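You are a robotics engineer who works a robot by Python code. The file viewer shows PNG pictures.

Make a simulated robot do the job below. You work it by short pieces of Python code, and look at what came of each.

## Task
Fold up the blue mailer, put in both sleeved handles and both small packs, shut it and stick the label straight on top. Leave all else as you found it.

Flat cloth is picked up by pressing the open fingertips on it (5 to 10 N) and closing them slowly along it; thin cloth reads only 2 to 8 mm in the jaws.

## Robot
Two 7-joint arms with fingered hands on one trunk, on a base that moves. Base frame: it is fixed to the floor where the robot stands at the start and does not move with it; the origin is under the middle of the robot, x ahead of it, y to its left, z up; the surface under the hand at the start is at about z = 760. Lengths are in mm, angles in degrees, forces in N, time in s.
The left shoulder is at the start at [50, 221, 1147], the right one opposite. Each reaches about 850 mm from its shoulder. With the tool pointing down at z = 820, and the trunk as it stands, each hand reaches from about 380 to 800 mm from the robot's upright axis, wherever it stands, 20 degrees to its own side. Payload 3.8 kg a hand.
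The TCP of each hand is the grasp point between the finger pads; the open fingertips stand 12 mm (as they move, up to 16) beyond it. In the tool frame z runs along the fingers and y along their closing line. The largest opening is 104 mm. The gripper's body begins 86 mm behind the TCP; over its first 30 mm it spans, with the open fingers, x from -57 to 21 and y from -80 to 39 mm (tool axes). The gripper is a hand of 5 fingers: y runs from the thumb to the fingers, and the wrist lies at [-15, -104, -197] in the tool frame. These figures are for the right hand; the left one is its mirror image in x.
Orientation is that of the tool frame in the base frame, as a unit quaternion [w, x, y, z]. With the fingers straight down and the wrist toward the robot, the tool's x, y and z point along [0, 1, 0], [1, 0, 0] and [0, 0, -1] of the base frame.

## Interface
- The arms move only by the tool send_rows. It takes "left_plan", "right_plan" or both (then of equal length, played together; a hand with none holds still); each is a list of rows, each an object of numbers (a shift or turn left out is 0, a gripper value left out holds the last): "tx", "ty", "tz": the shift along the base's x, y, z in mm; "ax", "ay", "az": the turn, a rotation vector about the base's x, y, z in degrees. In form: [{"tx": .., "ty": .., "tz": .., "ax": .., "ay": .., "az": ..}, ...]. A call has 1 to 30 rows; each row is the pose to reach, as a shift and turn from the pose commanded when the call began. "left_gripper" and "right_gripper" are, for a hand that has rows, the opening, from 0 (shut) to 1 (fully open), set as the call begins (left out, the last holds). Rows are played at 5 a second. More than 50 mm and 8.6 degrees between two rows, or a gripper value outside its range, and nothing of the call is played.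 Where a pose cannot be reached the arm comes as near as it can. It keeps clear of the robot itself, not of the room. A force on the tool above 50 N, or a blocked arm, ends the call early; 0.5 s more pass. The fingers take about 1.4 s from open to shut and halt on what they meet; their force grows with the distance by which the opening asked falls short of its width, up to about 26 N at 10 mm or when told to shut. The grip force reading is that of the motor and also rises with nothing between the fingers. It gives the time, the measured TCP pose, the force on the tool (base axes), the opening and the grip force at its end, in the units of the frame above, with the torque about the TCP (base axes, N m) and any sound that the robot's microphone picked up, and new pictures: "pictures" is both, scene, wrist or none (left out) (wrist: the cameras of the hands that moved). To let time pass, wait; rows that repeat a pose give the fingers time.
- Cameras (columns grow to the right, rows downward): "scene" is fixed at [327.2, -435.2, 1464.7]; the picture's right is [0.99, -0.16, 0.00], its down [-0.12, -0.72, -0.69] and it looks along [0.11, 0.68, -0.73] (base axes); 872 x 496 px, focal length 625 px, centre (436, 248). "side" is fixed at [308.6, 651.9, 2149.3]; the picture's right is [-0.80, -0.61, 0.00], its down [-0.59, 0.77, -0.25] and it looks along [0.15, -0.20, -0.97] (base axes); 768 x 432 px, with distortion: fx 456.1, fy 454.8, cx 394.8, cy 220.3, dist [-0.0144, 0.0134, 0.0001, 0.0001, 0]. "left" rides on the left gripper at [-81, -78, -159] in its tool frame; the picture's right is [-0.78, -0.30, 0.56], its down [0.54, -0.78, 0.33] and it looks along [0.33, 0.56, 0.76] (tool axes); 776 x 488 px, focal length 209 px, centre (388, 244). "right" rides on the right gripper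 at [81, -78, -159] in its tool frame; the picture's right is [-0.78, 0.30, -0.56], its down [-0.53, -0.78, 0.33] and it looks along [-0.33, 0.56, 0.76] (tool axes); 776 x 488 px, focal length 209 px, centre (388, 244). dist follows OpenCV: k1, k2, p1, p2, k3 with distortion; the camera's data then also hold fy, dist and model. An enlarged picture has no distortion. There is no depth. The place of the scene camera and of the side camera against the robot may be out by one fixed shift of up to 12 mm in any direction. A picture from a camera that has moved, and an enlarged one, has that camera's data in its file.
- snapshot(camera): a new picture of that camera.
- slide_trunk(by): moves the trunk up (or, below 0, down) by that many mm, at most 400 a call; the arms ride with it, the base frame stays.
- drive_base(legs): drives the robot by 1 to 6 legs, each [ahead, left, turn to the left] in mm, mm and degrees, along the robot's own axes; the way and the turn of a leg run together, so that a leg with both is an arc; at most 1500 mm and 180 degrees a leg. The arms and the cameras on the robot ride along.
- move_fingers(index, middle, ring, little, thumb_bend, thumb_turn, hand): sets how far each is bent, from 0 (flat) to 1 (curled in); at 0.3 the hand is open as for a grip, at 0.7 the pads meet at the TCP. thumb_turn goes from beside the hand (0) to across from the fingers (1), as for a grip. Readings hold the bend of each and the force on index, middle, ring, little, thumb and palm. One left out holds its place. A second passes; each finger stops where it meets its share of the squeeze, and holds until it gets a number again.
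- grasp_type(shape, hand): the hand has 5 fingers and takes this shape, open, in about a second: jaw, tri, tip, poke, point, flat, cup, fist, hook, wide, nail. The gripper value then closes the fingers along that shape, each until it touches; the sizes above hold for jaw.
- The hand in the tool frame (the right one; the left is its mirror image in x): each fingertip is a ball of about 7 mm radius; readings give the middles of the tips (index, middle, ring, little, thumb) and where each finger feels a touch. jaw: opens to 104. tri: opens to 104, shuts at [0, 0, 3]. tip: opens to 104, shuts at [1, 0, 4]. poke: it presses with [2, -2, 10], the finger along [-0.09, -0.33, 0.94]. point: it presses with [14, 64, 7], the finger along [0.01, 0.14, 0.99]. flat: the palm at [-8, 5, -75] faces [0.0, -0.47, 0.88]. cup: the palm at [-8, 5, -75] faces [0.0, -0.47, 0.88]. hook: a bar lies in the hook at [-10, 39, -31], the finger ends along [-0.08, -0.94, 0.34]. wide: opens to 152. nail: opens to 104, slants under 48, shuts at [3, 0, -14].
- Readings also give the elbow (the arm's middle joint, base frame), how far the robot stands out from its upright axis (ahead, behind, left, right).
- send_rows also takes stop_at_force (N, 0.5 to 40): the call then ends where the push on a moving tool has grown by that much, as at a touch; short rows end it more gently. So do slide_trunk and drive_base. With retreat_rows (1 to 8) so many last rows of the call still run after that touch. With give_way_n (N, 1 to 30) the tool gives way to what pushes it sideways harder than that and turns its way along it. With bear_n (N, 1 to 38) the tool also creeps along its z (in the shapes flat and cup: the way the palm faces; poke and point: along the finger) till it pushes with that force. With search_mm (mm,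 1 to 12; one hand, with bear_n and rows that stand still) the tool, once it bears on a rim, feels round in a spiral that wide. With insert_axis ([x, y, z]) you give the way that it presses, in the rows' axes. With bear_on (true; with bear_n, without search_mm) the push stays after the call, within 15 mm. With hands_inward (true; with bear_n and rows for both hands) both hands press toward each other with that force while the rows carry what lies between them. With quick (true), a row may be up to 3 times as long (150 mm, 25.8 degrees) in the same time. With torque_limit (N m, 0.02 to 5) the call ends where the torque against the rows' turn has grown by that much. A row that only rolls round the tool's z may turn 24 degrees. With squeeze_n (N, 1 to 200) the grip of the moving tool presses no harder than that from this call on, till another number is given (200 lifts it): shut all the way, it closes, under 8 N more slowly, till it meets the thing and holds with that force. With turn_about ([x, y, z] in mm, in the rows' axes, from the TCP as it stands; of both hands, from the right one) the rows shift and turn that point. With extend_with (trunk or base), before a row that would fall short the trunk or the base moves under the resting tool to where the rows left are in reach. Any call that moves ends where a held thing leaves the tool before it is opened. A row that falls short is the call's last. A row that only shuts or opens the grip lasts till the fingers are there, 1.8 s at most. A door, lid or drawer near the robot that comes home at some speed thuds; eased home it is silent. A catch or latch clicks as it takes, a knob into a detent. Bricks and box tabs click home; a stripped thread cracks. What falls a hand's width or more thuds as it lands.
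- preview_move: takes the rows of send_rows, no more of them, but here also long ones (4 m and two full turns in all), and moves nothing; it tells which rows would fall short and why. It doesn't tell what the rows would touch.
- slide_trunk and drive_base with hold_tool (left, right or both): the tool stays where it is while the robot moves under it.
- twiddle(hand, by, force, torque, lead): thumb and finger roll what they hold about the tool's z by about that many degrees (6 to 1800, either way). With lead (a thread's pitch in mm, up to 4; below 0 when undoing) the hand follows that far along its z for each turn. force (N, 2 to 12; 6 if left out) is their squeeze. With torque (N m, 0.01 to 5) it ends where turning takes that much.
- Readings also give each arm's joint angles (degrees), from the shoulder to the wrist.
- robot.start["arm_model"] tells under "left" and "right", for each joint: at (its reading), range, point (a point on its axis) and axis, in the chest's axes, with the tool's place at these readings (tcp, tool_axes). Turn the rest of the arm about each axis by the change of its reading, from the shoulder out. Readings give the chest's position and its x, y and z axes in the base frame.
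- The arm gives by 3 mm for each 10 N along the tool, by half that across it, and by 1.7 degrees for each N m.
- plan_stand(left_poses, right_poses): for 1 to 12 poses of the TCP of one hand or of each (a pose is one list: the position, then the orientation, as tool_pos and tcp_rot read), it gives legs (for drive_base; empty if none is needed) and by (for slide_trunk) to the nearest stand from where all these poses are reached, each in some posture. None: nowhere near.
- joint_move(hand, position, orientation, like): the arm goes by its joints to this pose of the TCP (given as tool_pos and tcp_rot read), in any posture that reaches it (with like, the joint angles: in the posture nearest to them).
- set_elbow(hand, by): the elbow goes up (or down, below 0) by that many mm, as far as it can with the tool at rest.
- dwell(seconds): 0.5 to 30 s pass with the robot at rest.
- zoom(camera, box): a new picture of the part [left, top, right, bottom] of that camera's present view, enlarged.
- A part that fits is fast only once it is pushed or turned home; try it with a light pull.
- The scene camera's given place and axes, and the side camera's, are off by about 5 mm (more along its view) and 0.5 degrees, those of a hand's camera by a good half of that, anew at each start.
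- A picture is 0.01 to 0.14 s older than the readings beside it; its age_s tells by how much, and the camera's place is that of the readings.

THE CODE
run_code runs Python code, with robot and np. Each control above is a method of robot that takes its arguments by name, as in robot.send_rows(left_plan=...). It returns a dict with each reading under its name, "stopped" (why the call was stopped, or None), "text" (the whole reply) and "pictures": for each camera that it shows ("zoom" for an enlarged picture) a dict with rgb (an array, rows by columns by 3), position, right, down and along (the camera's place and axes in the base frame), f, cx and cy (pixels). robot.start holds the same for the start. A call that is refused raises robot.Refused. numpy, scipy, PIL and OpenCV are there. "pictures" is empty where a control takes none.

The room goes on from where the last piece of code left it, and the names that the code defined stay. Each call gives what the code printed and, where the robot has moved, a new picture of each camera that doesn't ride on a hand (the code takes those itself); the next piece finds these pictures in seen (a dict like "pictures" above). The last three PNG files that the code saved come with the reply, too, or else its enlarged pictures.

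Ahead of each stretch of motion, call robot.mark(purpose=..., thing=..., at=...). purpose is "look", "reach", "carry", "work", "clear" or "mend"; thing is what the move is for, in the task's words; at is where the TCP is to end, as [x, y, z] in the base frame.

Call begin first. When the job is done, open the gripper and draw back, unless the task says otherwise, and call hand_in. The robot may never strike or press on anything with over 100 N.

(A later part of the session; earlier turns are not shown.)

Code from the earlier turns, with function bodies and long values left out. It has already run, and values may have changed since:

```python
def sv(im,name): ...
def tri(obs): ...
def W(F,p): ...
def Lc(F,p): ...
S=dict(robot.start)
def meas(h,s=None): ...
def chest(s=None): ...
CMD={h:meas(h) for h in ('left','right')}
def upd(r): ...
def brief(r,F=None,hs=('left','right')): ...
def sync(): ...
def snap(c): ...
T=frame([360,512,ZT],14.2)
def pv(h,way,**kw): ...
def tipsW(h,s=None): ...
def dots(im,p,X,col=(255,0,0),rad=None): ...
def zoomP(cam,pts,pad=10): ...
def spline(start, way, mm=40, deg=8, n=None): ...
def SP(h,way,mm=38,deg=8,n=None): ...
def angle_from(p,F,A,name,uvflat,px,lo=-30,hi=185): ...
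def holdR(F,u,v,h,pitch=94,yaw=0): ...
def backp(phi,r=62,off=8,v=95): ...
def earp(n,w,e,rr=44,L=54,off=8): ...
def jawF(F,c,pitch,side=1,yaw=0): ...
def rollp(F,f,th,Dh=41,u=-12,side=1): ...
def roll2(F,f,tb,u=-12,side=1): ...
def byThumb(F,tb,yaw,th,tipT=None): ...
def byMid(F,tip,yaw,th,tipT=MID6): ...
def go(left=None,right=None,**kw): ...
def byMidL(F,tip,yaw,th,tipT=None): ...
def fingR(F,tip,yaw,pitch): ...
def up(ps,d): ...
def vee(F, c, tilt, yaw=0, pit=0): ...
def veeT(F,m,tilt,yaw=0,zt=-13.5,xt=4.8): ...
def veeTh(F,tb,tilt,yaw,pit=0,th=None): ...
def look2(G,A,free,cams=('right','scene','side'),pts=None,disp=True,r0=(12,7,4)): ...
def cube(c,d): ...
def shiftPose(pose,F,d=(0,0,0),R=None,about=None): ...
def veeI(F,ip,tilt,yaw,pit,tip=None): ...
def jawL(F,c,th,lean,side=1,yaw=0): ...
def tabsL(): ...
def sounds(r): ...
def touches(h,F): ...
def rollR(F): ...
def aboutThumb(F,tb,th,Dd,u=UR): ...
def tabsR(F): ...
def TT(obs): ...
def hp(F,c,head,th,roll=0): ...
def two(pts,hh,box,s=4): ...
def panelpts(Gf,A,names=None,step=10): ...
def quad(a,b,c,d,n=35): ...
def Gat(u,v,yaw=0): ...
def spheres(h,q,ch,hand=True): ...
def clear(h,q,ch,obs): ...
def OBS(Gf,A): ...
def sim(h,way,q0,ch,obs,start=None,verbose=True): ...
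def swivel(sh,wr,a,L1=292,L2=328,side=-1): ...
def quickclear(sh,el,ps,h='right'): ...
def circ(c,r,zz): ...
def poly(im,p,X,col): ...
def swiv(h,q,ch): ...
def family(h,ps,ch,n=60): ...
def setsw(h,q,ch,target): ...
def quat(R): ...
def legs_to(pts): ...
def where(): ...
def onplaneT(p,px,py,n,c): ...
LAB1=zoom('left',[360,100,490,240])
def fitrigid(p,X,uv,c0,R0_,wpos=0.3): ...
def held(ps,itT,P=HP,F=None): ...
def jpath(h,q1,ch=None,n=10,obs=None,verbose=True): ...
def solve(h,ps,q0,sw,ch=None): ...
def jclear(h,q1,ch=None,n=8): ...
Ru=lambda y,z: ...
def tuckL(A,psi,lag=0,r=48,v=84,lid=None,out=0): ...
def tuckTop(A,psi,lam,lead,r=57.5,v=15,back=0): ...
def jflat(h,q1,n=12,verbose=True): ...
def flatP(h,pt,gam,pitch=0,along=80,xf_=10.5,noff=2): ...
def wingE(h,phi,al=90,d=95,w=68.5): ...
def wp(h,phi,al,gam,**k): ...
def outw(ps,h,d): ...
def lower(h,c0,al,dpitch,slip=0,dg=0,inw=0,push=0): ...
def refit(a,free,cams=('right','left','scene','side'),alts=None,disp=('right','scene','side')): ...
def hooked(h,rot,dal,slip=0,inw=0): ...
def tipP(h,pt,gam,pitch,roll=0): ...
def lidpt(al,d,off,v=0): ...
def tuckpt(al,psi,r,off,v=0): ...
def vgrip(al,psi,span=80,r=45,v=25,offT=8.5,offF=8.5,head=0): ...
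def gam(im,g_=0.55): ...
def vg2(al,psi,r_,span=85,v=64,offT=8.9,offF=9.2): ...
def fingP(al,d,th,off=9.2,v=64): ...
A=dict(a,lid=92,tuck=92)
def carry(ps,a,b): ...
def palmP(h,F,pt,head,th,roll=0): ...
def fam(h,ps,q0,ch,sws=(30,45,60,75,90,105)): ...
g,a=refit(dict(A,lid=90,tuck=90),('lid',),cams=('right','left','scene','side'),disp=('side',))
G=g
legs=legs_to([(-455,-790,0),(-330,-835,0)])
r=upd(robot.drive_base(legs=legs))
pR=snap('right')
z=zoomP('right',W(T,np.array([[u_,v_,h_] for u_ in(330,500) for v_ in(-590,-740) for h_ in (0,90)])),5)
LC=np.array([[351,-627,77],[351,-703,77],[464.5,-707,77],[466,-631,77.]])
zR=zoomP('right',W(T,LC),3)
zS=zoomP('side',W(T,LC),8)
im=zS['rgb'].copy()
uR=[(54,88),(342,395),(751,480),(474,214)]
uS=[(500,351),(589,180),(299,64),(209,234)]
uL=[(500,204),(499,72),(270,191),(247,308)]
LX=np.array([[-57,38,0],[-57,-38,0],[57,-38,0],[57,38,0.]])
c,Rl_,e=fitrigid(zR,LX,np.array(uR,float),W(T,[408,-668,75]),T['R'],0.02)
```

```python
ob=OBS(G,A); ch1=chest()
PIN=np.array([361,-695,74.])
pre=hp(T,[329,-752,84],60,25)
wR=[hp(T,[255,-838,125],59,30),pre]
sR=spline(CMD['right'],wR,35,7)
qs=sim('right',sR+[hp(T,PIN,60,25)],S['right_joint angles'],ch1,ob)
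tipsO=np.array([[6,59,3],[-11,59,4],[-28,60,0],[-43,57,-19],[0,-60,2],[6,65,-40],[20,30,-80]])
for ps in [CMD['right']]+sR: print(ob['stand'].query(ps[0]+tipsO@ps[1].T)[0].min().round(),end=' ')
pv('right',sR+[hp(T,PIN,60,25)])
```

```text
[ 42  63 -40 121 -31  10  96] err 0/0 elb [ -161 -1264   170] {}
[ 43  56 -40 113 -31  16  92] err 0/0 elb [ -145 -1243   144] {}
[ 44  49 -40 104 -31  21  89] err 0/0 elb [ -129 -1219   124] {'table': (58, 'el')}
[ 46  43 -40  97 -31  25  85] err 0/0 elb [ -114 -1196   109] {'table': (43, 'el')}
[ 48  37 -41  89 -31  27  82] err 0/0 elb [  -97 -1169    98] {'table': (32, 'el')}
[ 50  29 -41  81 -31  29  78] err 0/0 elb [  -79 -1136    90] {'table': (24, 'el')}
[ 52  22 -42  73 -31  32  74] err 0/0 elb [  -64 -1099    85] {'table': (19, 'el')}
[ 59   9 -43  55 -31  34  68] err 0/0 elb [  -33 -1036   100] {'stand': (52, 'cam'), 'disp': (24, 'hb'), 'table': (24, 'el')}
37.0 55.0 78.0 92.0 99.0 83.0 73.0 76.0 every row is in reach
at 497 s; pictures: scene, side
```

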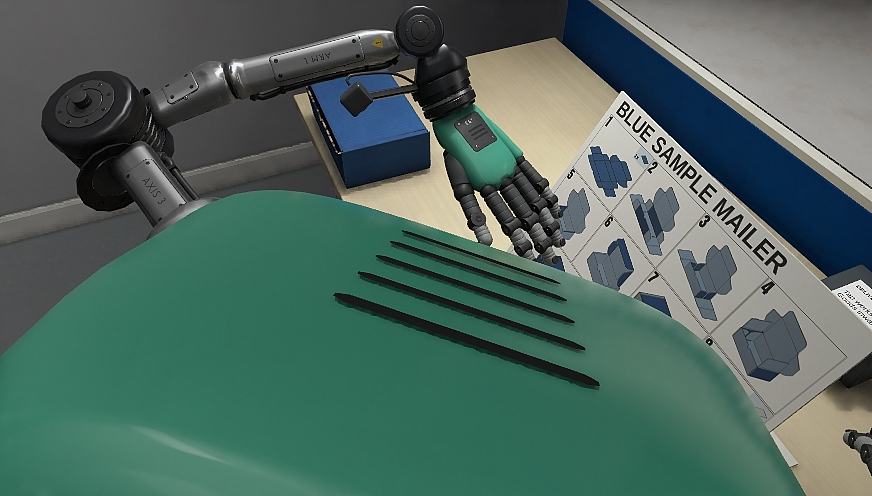

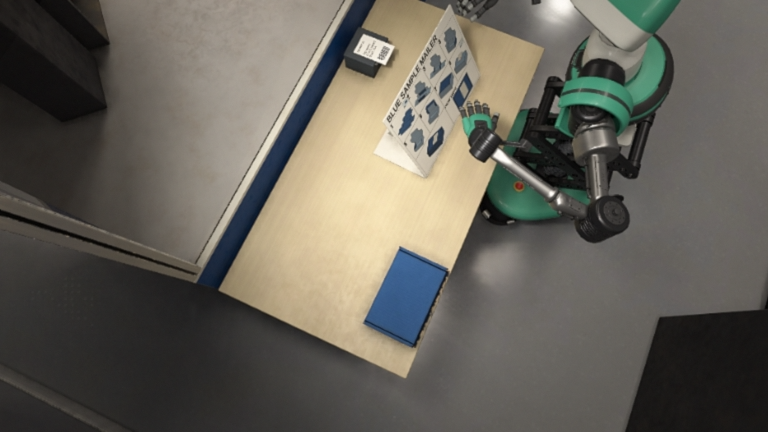

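```python
robot.mark(purpose='reach',thing='label',at=W(T,PIN).tolist())
r=upd(robot.grasp_type(shape='tri',hand='right')); print(r['right_fingertips'],r['right_bend'])
r=go(right=sR,right_gripper=0.42,F=T); where(); print(S['right_fingertips'],S['right_bend'])
LC=np.array([[350.5,-635,74],[348.8,-711,73.5],[463,-713.4,74.5],[464,-637,75.]])
zR2=zoomP('right',np.vstack([W(T,LC),tipsW('right')]),10)
im=gam(zR2['rgb'],0.7); dots(im,zR2,W(T,LC),rad=1); dots(im,zR2,tipsW('right'),rad=7); sv(im,'a.png')
sv(snap('right')['rgb'],'b.png')
print(clear('right',S['right_joint angles'],chest(),ob))
```

```text
[[8.2, 58.4, 3.3], [-8.9, 57.6, 4.2], [-25.0, -5.6, -50.9], [-36.3, -9.1, -57.5], [-0.1, -58.5, 1.3]] [0.31, 0.31, 0.92, 0.94, 0.33, 0.98]
t 500.2 stopped: None
  left p [ -18.5 -443.9  195. ] err 0.5 0.0 F [ 0.2  0.6 -0.4] w 95.8 ff [0.0, 0.1, 0.0, 0.0, 0.0, 0.0] q [89, 115, -60, 126, -44, 79, 121]
  right p [ 330.8 -755.4   84.5] err 3.9 0.3 F [-0.1  0.5  0.1] w 44.2 ff [0.1, 0.0, 0.1, 0.1, 0.0, 0.0] q [53, 21, -41, 72, -33, 32, 75]
  * right joints allow a turn about the tool's z of : [240.0, -250.0]
  * stops so far : 1
base T [-341.7 -794.6] 1.5 elbows [([-360, -298, 334], 90), ([-64, -1100, 87], 43)]
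[[8.2, 28.9, 4.1], [-8.9, 28.4, 3.5], [-25.3, -7.1, -54.9], [-35.5, -7.6, -62.5], [0.3, -30.4, 3.4]] [0.53, 0.53, 0.95, 0.96, 0.53, 1.0]
{'box': (727, 'hb'), 'stand': (92, 'cam'), 'disp': (83, 'hb'), 'table': (20, 'el'), 'part': (158, 'hb')}
at 500 s; pictures: scene, side, a.png, b.png
```

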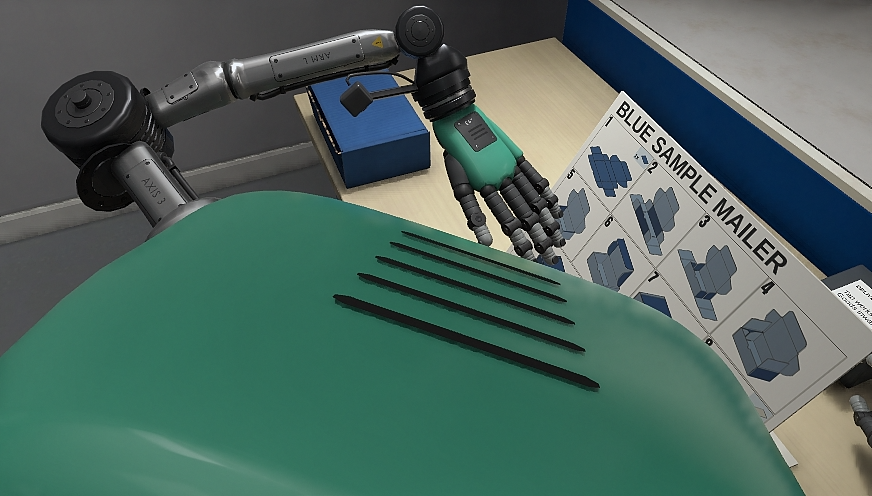

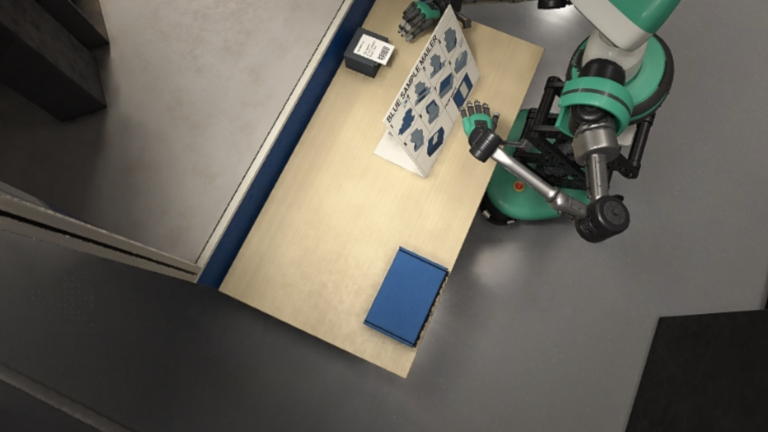

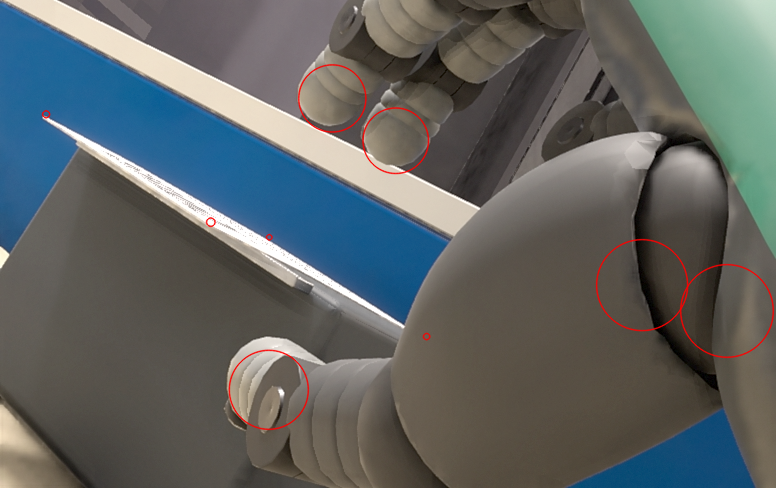

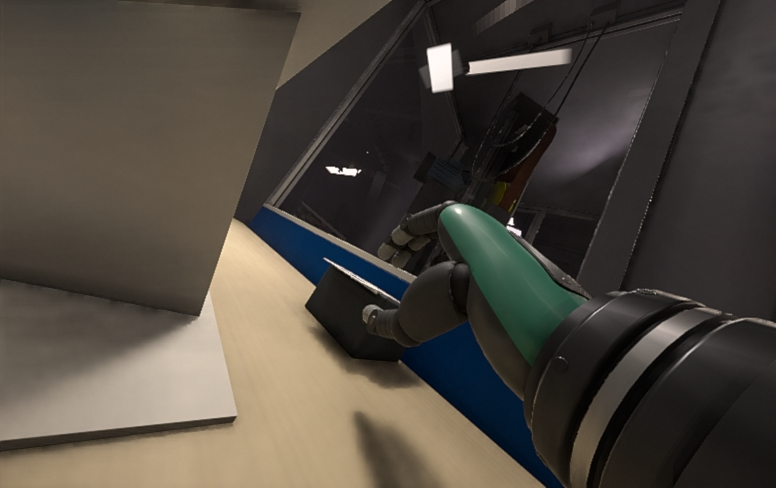

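```python
way=spline(CMD['right'],[hp(T,[346,-720,76],60,25),hp(T,PIN+[0,1,0],60,25)],20,7)
r=go(right=way,F=T); where()
print(Lc(T,tipsW('right')).round(1))
zR2=zoomP('right',np.vstack([W(T,LC),tipsW('right')[[0,1,4]]]),10)
im=gam(zR2['rgb'],0.7); dots(im,zR2,W(T,LC),rad=1); sv(im,'a.png')
zS=zoomP('side',np.vstack([W(T,LC),tipsW('right')]),14); im=zS['rgb'].copy(); dots(im,zS,tipsW('right')[[0,1,4]],rad=7); dots(im,zS,W(T,LC),rad=1); sv(im,'b.png')
print(clear('right',S['right_joint angles'],chest(),ob))
```

```text
t 501.5 stopped: None
  left p [ -18.1 -443.4  194.7] err 0.2 0.0 F [-0.1  0.1  0.4] w 95.8 ff [0.0, 0.1, 0.0, 0.1, 0.0, 0.0] q [89, 115, -60, 126, -44, 79, 121]
  right p [ 357.7 -694.3   73.7] err 3.3 0.2 F [-1.2  0.7  0.6] w 44.2 ff [0.0, 0.1, 0.0, 0.0, 0.1, 0.0] q [59, 9, -42, 56, -33, 34, 69]
  * right joints allow a turn about the tool's z of : [220.0, -40.0]
  * stops so far : 1
base T [-341.6 -794.6] 1.5 elbows [([-359, -295, 332], 90), ([-35, -1037, 99], 37)]
[[ 358.6 -676.3   98.1]
 [ 373.  -685.5   97.9]
 [ 353.3 -752.5   90.7]
 [ 358.7 -763.8   93.5]
 [ 352.6 -702.7   44.7]]
{'box': (682, 'hb'), 'stand': (52, 'cam'), 'disp': (25, 'hb'), 'table': (27, 'wr'), 'part': (130, 'hb')}
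at 502 s; pictures: scene, side, a.png, b.png
```

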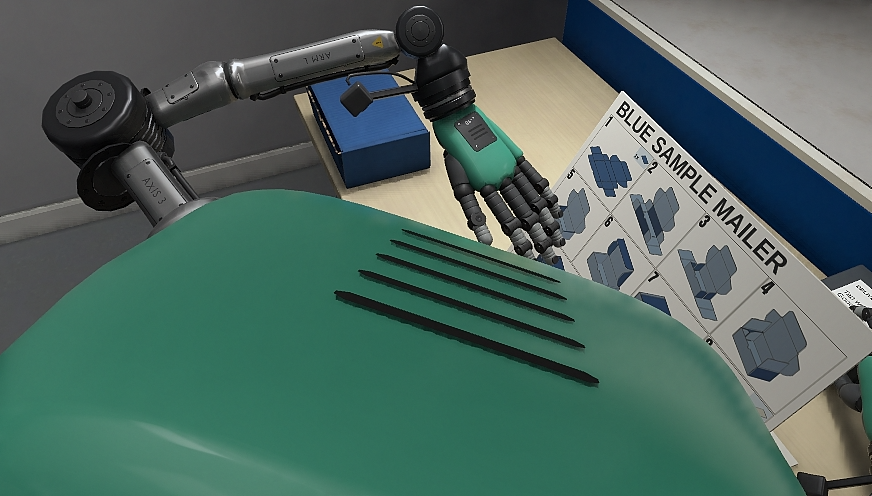

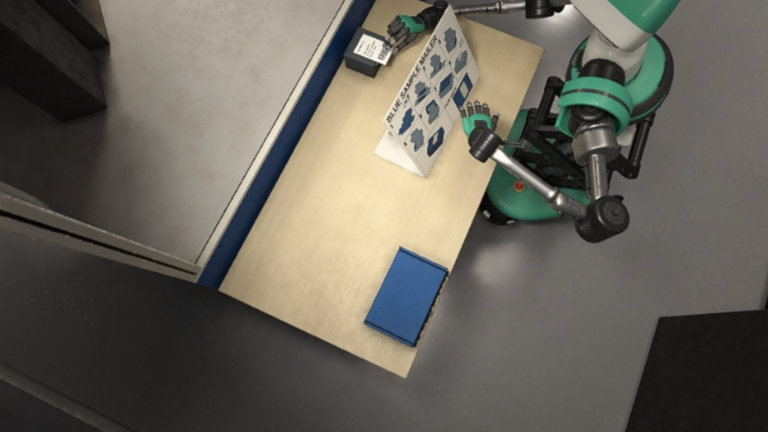

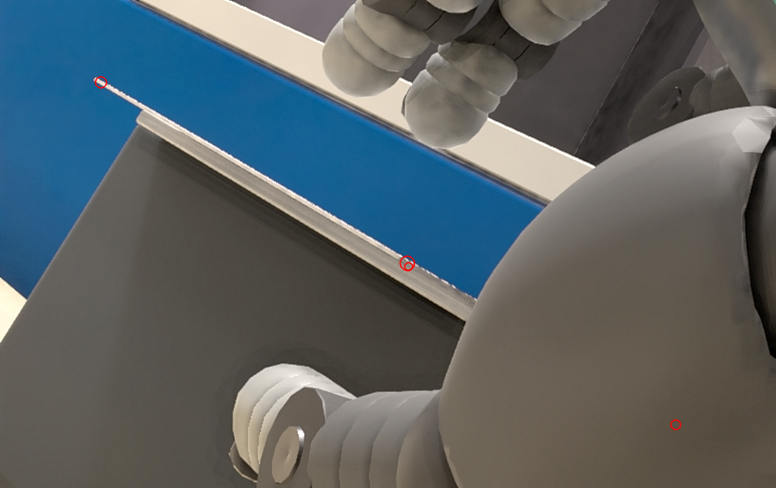

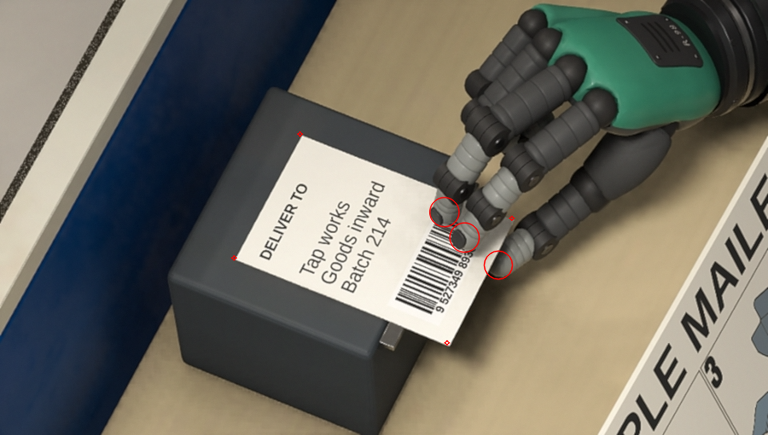

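```python
ps=shiftPose(CMD['right'],T,[3.5,0,0])
r=go(right=[ps]*6,right_gripper=0.0,squeeze_n=7,F=T)
print(Lc(T,tipsW('right')).round(1),S['right_fingertips'],S['right_bend'],S['right_grip_force'],S['right_ft_torque']); touches('right',T)
zR2=zoomP('right',np.vstack([W(T,LC),tipsW('right')[[0,1,4]]]),10)
im=gam(zR2['rgb'],0.7); dots(im,zR2,W(T,LC),rad=1); sv(im,'a.png')
zS=zoomP('side',np.vstack([W(T,LC),tipsW('right')]),14); im=zS['rgb'].copy(); dots(im,zS,W(T,LC),rad=1); sv(im,'b.png')
```

```text
t 503.2 stopped: None
  left p [ -18.4 -443.5  194.9] err 0.1 0.0 F [ 0.1 -0.7  0.2] w 95.8 ff [0.0, 0.0, 0.0, 0.1, 0.0, 0.1] q [89, 115, -60, 126, -44, 79, 121]
  right p [ 363.9 -696.2   74.7] err 2.4 0.3 F [-0.8 -0.2  2.9] w 0.1 ff [1.6, 0.6, 0.1, 0.0, 0.0, 0.0] q [60, 8, -41, 54, -33, 35, 69]
  * left_mean force : [-0.28, 0.1, 0.04]
  * right_mean force : [0.09, -0.08, 0.23]
  * right_touch : [[9.2, 0.6, 8.4], [-8.9, 0.7, 6.0], None, None, None]
  * right joints allow a turn about the tool's z of : [220.0, -40.0]
  * stops so far : 1
[[ 359.8 -685.1   77.8]
 [ 375.8 -694.6   79.7]
 [ 359.5 -754.6   91.6]
 [ 364.8 -765.8   94.4]
 [ 363.7 -698.3   63.3]] [[9.1, 6.1, 5.6], [-9.5, 7.6, 4.5], [-25.3, -7.1, -54.9], [-35.5, -7.6, -62.5], [-0.8, -11.1, 3.1]] [0.66, 0.7, 0.95, 0.96, 0.68, 1.0] 0.1 [0.0, -0.04, 0.03]
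right touch [[359.9, -684.9, 71.7], [374.5, -695.7, 72.8], None, None, None]
at 503 s; pictures: scene, side, a.png, b.png
```

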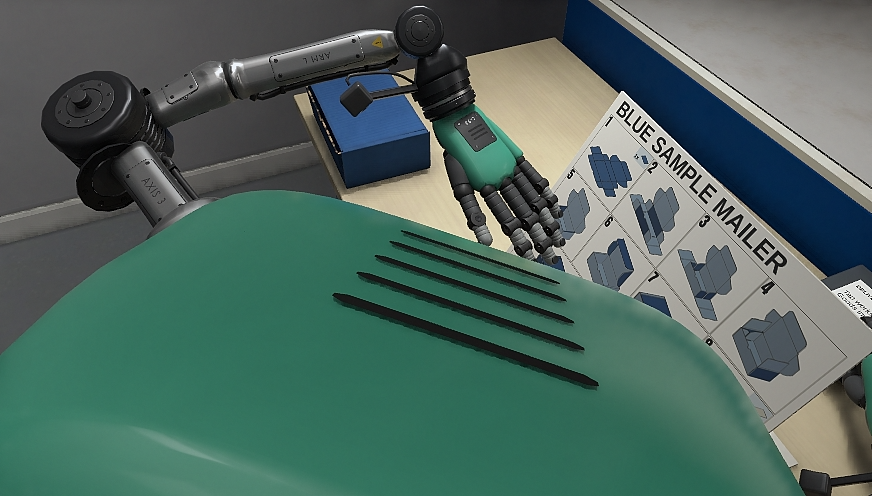

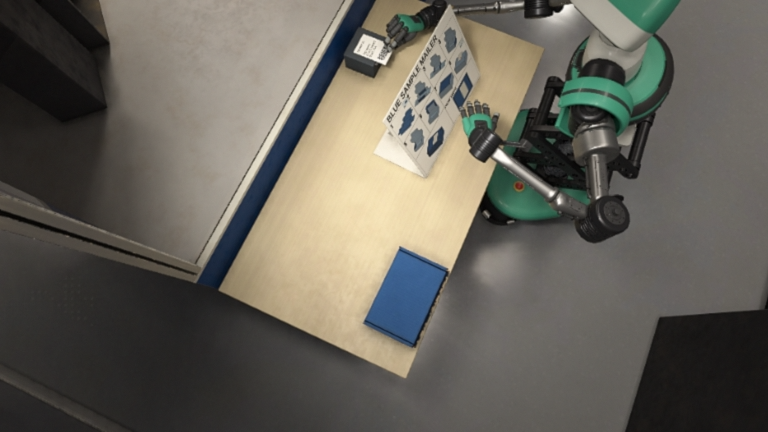

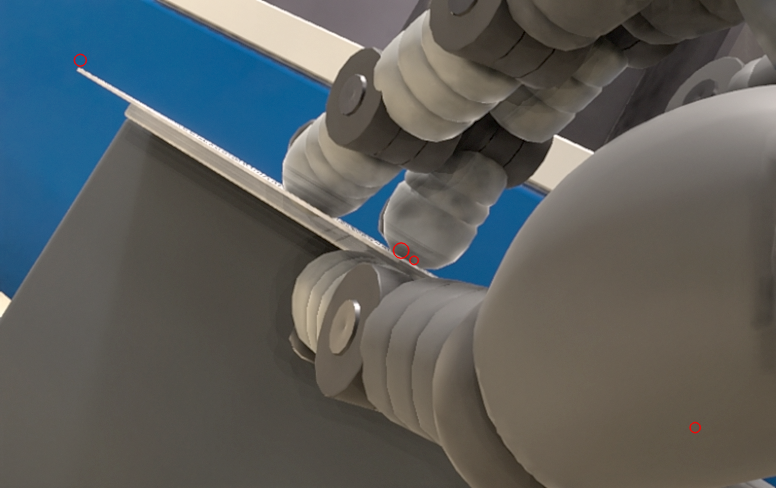

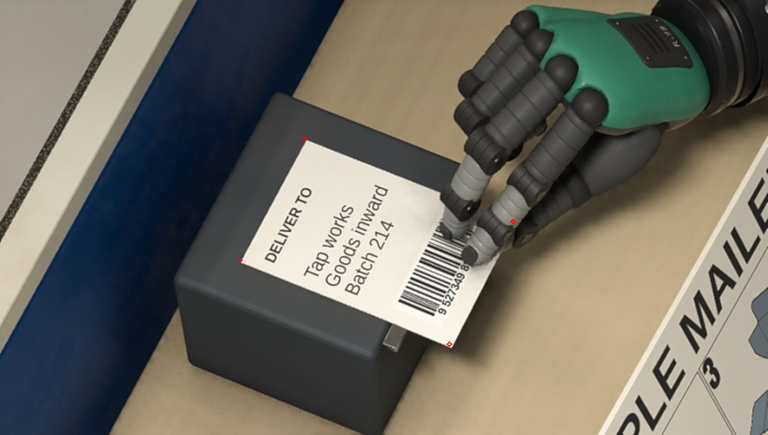

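```python
r=upd(robot.dwell(seconds=0.6)); brief(r,T,('right',))
print(Lc(T,tipsW('right')).round(1),S['right_fingertips'],S['right_bend'],S['right_grip_force'],S['right_ft_torque']); touches('right',T)
zR2=zoomP('right',np.vstack([W(T,LC),tipsW('right')[[0,1,4]]]),10)
im=gam(zR2['rgb'],0.7); dots(im,zR2,W(T,LC),rad=1); sv(im,'a.png')
zS=zoomP('side',np.vstack([W(T,LC),tipsW('right')]),14); im=zS['rgb'].copy(); dots(im,zS,W(T,LC),rad=1); sv(im,'b.png')
```

```text
t 503.8 stopped: None
  right p [ 365.7 -694.    77.5] err 3.7 0.3 F [1.7 0.5 4.9] w 0.1 ff [5.4, 4.7, 0.0, 0.0, 2.4, 0.0] q [60, 8, -41, 54, -33, 35, 68]
  * left_mean force : [-0.31, -0.03, -0.38]
  * right_mean force : [0.23, -0.33, 3.41]
  * right_touch : [[8.9, -0.7, 5.8], [-10.1, 1.1, 5.7], None, None, [0.1, -1.9, 1.1]]
  * stops so far : 1
[[ 359.2 -684.6   78.5]
 [ 376.3 -693.    80. ]
 [ 359.6 -753.7   95.7]
 [ 366.2 -765.5   97.6]
 [ 364.2 -695.    69.3]] [[10.4, 3.0, 4.0], [-8.7, 4.8, 4.6], [-24.6, -6.7, -57.3], [-36.2, -8.0, -64.3], [0.9, -8.1, 2.0]] [0.7, 0.7, 0.97, 0.98, 0.69, 1.0] 7.2 [0.06, 0.01, -0.02]
right touch [[360.5, -685.3, 74.4], [377.3, -694.2, 76.1], None, None, [365.7, -693.8, 75.3]]
at 504 s; pictures: scene, side, a.png, b.png
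```

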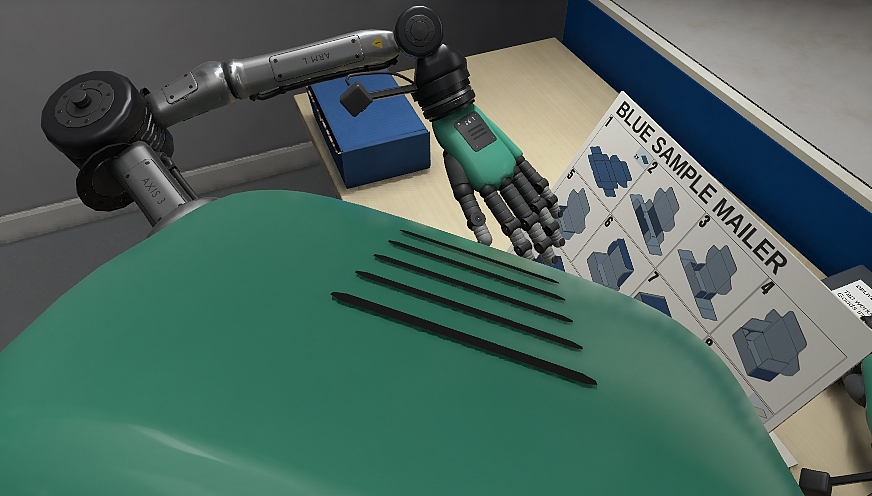

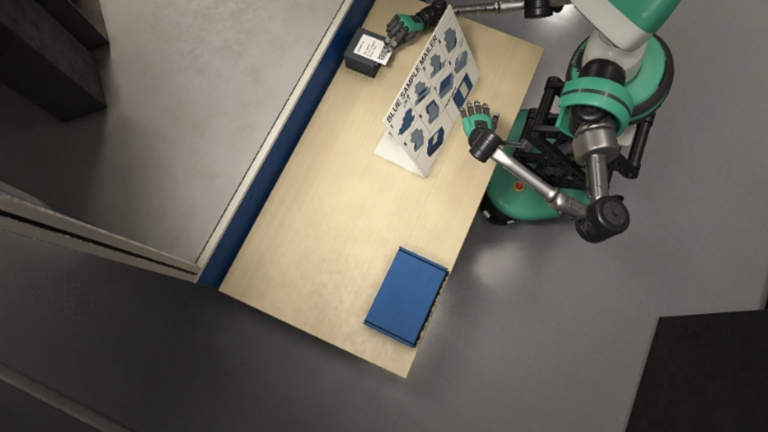

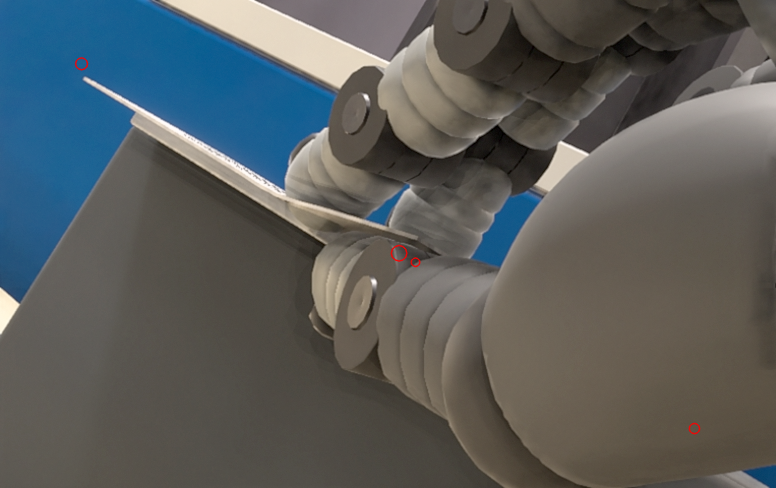

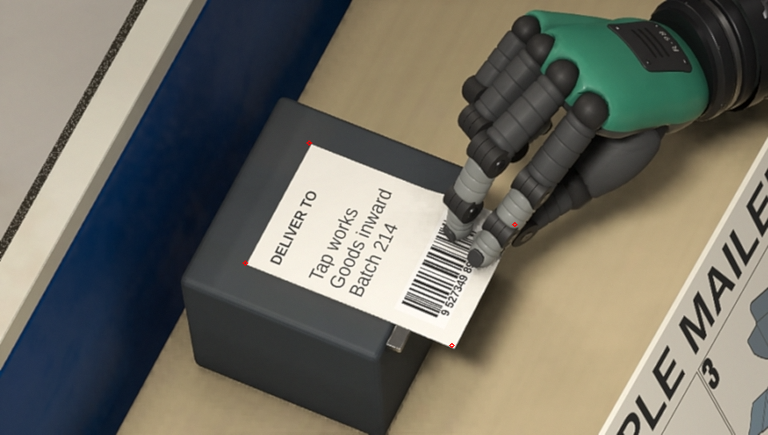

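```python
robot.mark(purpose='work',thing='label',at=W(T,[366,-697,105]).tolist())
c0=CMD['right']
way=[shiftPose(c0,T,d) for d in ([0,0,6],[0,0,13],[1,-1,20],[2,-2,28])]
r=go(right=way,F=T,stop_at_force=9)
print(Lc(T,tipsW('right')).round(1),S['right_fingertips'],S['right_grip_force']); touches('right',T)
def lablook(pts,F=T):
    zR2=zoomP('right',np.vstack([W(F,pts),tipsW('right')[[0,1,4]]]),14); sv(gam(zR2['rgb'],0.7),'a.png')
    zS=zoomP('side',np.vstack([W(F,pts),tipsW('right')]),14); sv(zS['rgb'],'b.png'); return zR2,zS
zR2,zS=lablook(LC)
```

```text
t 505.4 stopped: None
  left p [ -18.3 -443.6  194.8] err 0.0 0.0 F [-0.   0.2  0.2] w 95.8 ff [0.0, 0.1, 0.0, 0.0, 0.0, 0.0] q [89, 115, -60, 126, -44, 79, 121]
  right p [ 366.1 -697.5   99.9] err 2.6 0.4 F [ 0.5 -0.1  0.2] w 0.1 ff [3.2, 2.7, 0.0, 0.1, 6.7, 0.0] q [61, 11, -43, 58, -33, 32, 73]
  * right_touch : [[8.5, -4.1, 2.3], [-10.7, -1.0, 3.0], None, None, [0.6, -3.1, 3.4]]
  * right joints allow a turn about the tool's z of : [220.0, -40.0]
  * stops so far : 1
[[ 360.2 -689.6   99.5]
 [ 376.1 -698.6  102.2]
 [ 358.  -763.5  123.9]
 [ 364.3 -773.9  125.5]
 [ 365.9 -699.5   91.4]] [[9.0, 1.3, 3.7], [-9.2, 3.8, 2.7], [-26.1, -4.6, -65.5], [-36.7, -5.8, -71.5], [-0.8, -8.5, 2.0]] 7.4
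right touch [[358.9, -693.0, 95.2], [376.5, -700.9, 97.8], None, None, [366.4, -695.7, 95.6]]
at 505 s; pictures: scene, side, a.png, b.png
```

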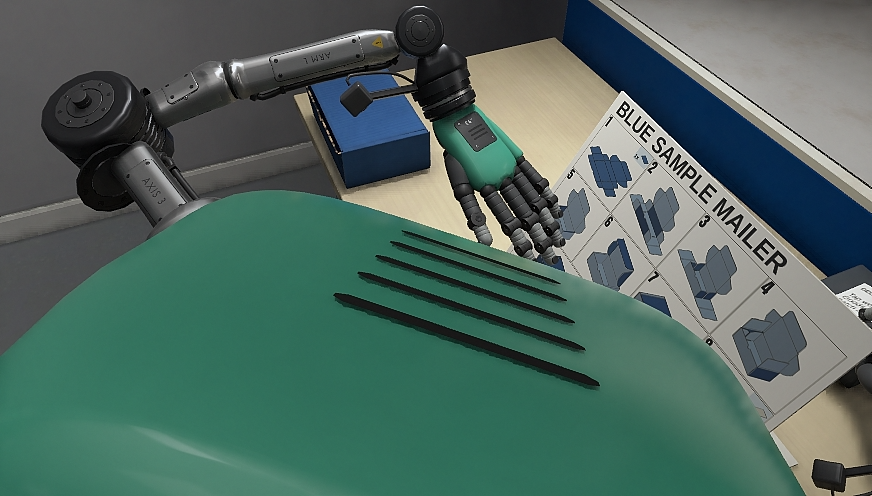

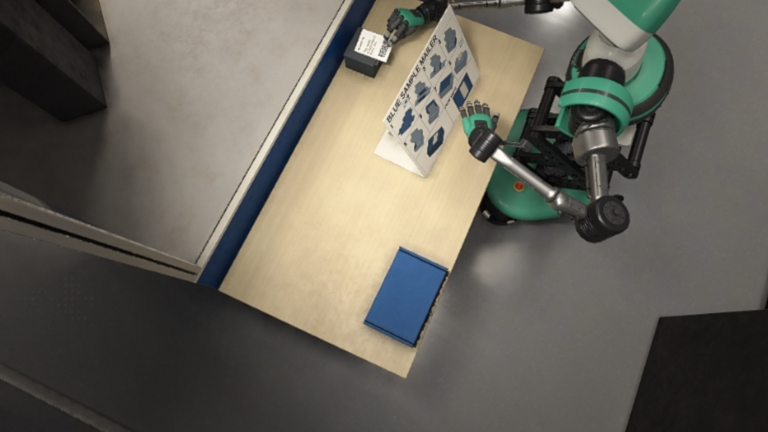

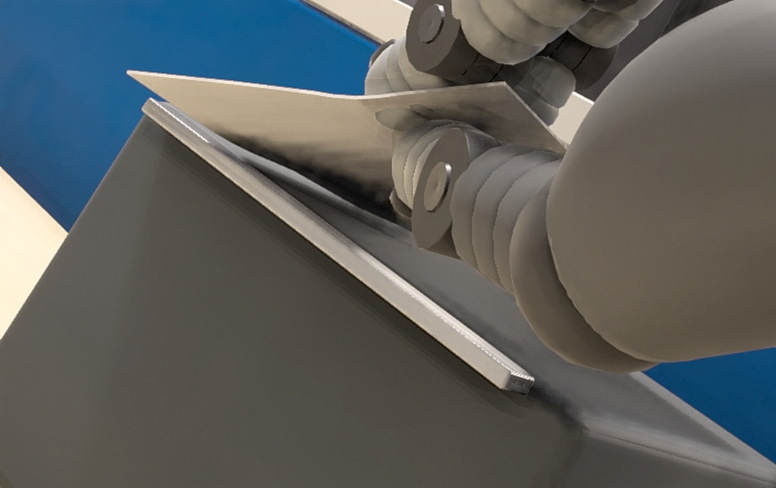

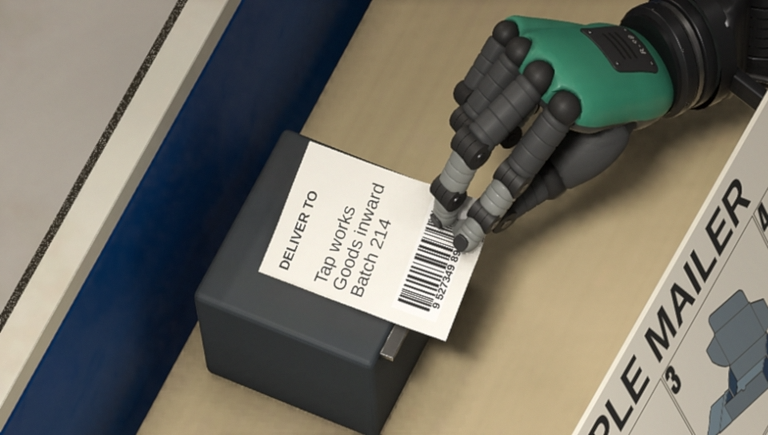

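```python
wR=[hp(T,[364,-706,140],60,14),hp(T,[335,-815,175],60,8),hp(T,[260,-895,185],60,8),hp(T,[160,-900,185],60,8)]
sR=spline(CMD['right'],wR,30,6)
qs=sim('right',sR,S['right_joint angles'],chest(),ob)
p0,R0m=meas('right'); LT=(W(T,np.array([[352,-636,70],[350,-711,105],[462,-728,90],[470,-653,65]]))-p0)@R0m
for ps in sR: print(ob['stand'].query(ps[0]+LT@ps[1].T)[0].min().round(),Lc(T,ps[0]+LT@ps[1].T)[:,0].max().round(),end=' | ')
pv('right',sR)
```

```text
[ 60   9 -39  58 -30  35  68] err 0/0 elb [  -30 -1036   102] {'stand': (69, 'cam'), 'disp': (63, 'hb'), 'table': (36, 'el')}
[ 58   8 -35  58 -27  39  64] err 0/0 elb [  -34 -1031    98] {'table': (32, 'el')}
[ 57  11 -35  62 -25  39  64] err 0/0 elb [  -39 -1047    94] {'table': (28, 'el')}
[ 55  15 -34  67 -24  40  66] err 0/0 elb [  -49 -1069    89] {'table': (23, 'el')}
[ 52  19 -32  71 -22  41  67] err 0/0 elb [  -60 -1091    85] {'table': (19, 'el')}
[ 50  23 -30  74 -20  43  67] err 0/0 elb [  -71 -1109    83] {'table': (17, 'el')}
[ 47  27 -28  79 -18  43  69] err 0/0 elb [  -86 -1131    82] {'table': (16, 'el')}
[ 43  32 -26  85 -17  42  70] err 0/0 elb [ -108 -1154    80] {'table': (14, 'el')}
[ 37  36 -23  91 -15  42  70] err 0/0 elb [ -131 -1174    79] {'table': (13, 'el')}
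[ 32  39 -20  97 -13  41  69] err 0/0 elb [ -153 -1188    78] {'table': (12, 'el')}
[ 26  42 -17 103 -12  40  68] err 0/0 elb [ -178 -1199    78] {'table': (39, 'fa')}
[ 19  44 -13 109 -10  39  67] err 0/0 elb [ -205 -1209    78] {'table': (40, 'fa')}
[ 11  45  -9 117  -9  38  64] err 0/0 elb [ -235 -1215    80] {'table': (41, 'fa')}
138.0 471.0 | 154.0 470.0 | 162.0 465.0 | 164.0 458.0 | 157.0 449.0 | 154.0 441.0 | 142.0 427.0 | 125.0 405.0 | 110.0 381.0 | 98.0 358.0 | 85.0 331.0 | 71.0 300.0 | 61.0 267.0 | every row is in reach
at 505 s; pictures: scene, side
```

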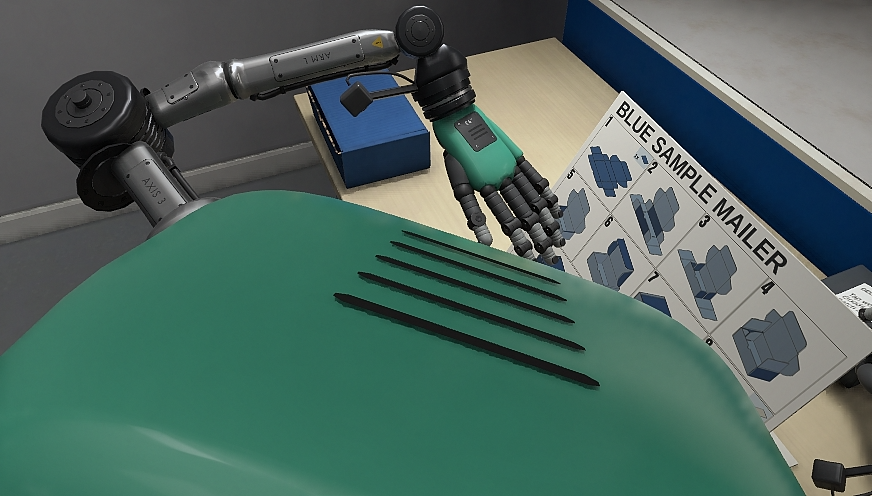

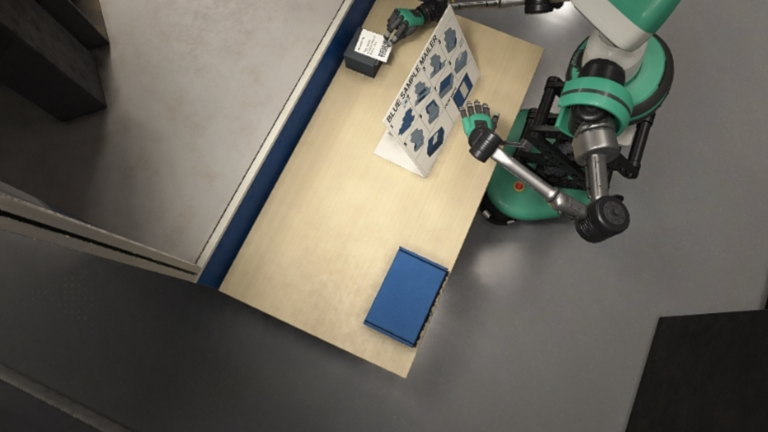

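```python
robot.mark(purpose='carry',thing='label',at=W(G,[-45,-20,105]).tolist())
r=go(right=sR[:4],F=T)
print(Lc(T,tipsW('right')).round(1),S['right_fingertips'],S['right_grip_force'])
p,R=meas('right'); zR2,zS=lablook(Lc(T,np.vstack([p+LT@R.T,p+LT@R.T-[0,0,40]])))
```

```text
t 506.6 stopped: None
  left p [ -18.3 -443.8  194.9] err 0.2 0.0 F [-0.8  0.3 -0.5] w 95.8 ff [0.1, 0.1, 0.0, 0.1, 0.0, 0.0] q [89, 115, -60, 126, -44, 79, 121]
  right p [ 351. -757.  162.] err 1.5 0.2 F [-0.5 -0.3  0.9] w 0.1 ff [3.1, 2.8, 0.1, 0.1, 6.9, 0.0] q [54, 13, -30, 66, -29, 41, 68]
  * right_touch : [[7.7, -4.0, 2.6], [-10.1, -1.1, 2.4], None, None, [-0.5, -2.9, 2.7]]
  * right joints allow a turn about the tool's z of : [250.0, -250.0]
  * stops so far : 1
[[ 345.2 -749.2  162.6]
 [ 360.7 -758.7  165.2]
 [ 341.  -826.6  169.6]
 [ 347.1 -837.2  169.5]
 [ 351.9 -757.1  153.3]] [[9.0, 1.3, 3.7], [-9.2, 3.8, 2.7], [-26.1, -4.6, -65.5], [-36.7, -5.8, -71.5], [-0.8, -8.5, 2.0]] 7.4
at 507 s; pictures: scene, side, a.png, b.png
```

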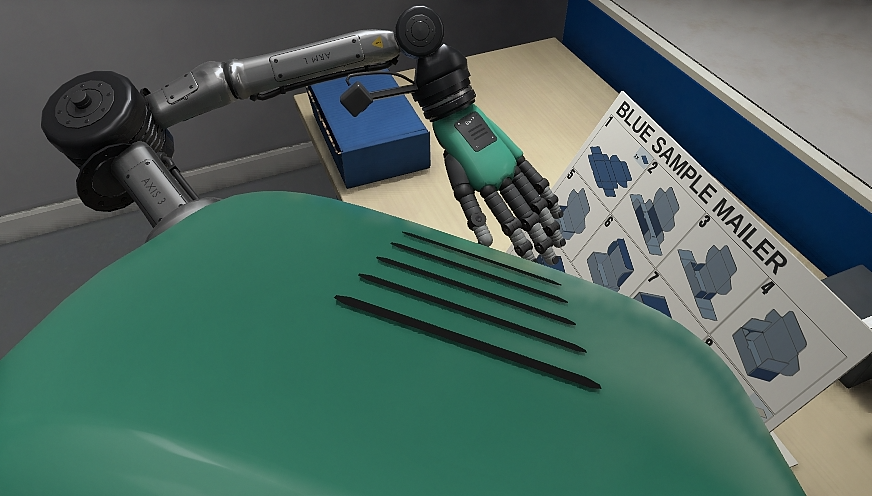

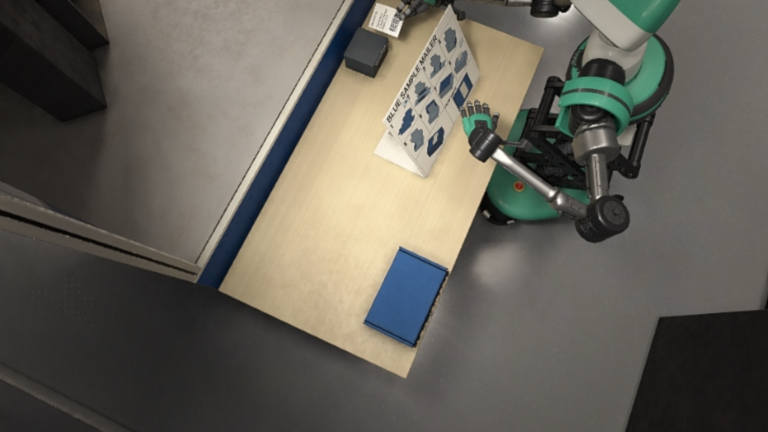

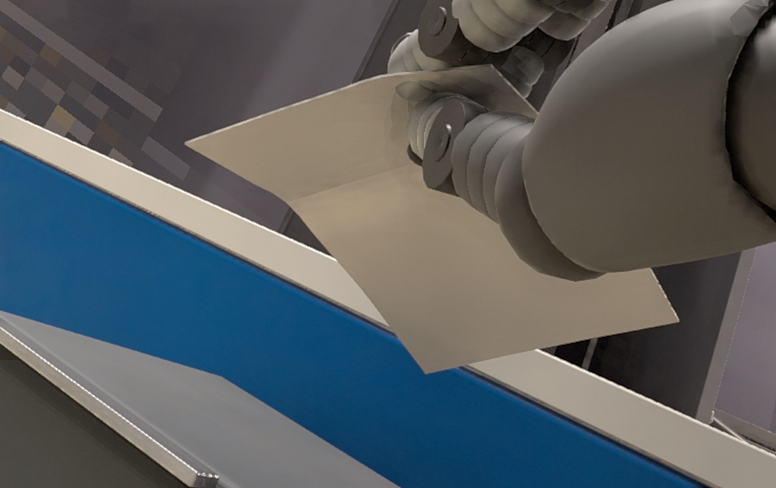

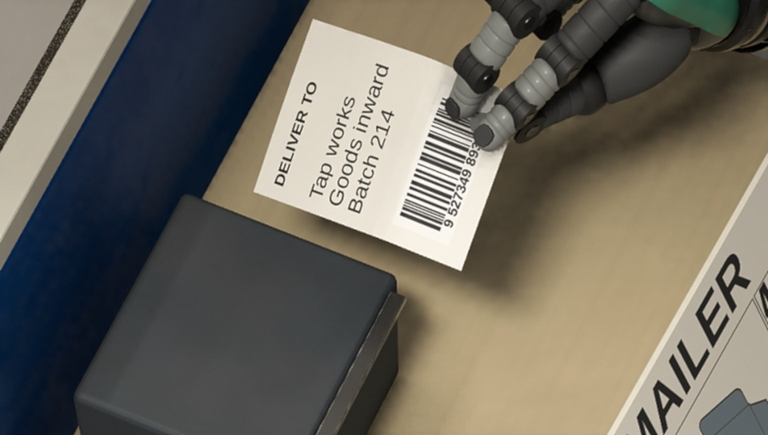

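```python
p,R=meas('right')
X=[tri([(zR2,a_),(zS,b_)]) for a_,b_ in (((186,143),(462,270)),((679,321),(313,18)),((427,373),(254,191)))]
P=np.array([x[0] for x in X]); print([x[1] for x in X]); print(Lc(T,P).round(1)); LT0=(P-p)@R; print(LT0.round(1))
print(np.linalg.norm(P[1]-P[2]),np.linalg.norm(P[0]-P[2]))
for ps in sR[4:]: print(ob['stand'].query(ps[0]+LT0@ps[1].T)[0].min().round(),end=' ')
r=go(right=sR[4:],F=T); where()
p,R=meas('right'); z=zoomP('right',np.vstack([p+LT0@R.T,tipsW('right')[[0,1,4]]]),14); im=gam(z['rgb'],0.7); dots(im,z,p+LT0@R.T,rad=1.5); sv(im,'a.png')
```

```text
[[0.0, 0.0], [1.3, 1.3], [0.8, 0.8]]
[[ 337.3 -707.9  129.6]
 [ 444.  -789.2  144.8]
 [ 445.9 -723.9  106.8]]
[[ 36.4 -25.2  41.2]
 [-96.6 -13.2  21.6]
 [-65.7 -39.8  85.1]]
75.57652678062944 112.06535161337563
158.0 161.0 149.0 135.0 124.0 114.0 102.0 90.0 79.0 t 509.0 stopped: None
  left p [ -18.  -443.5  194.6] err 0.4 0.0 F [-0.1 -0.6 -0.3] w 95.8 ff [0.0, 0.0, 0.1, 0.0, 0.0, 0.0] q [89, 115, -60, 126, -44, 79, 121]
  right p [ 158.7 -899.5  185.3] err 1.4 0.2 F [-0.4  0.2  0. ] w 0.1 ff [3.3, 2.7, 0.0, 0.0, 6.0, 0.1] q [10, 40, -6, 117, -18, 38, 71]
  * right_touch : [[8.3, -3.7, 3.1], [-9.8, -0.8, 2.6], None, None, [0.5, -3.1, 3.8]]
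  * right joints allow a turn about the tool's z of : [80.0, -220.0]
  * stops so far : 1
base T [-341.6 -794.6] 1.5 elbows [([-360, -298, 334], 90), ([-241, -1200, 64], 46)]
at 509 s; pictures: scene, side, a.png
```

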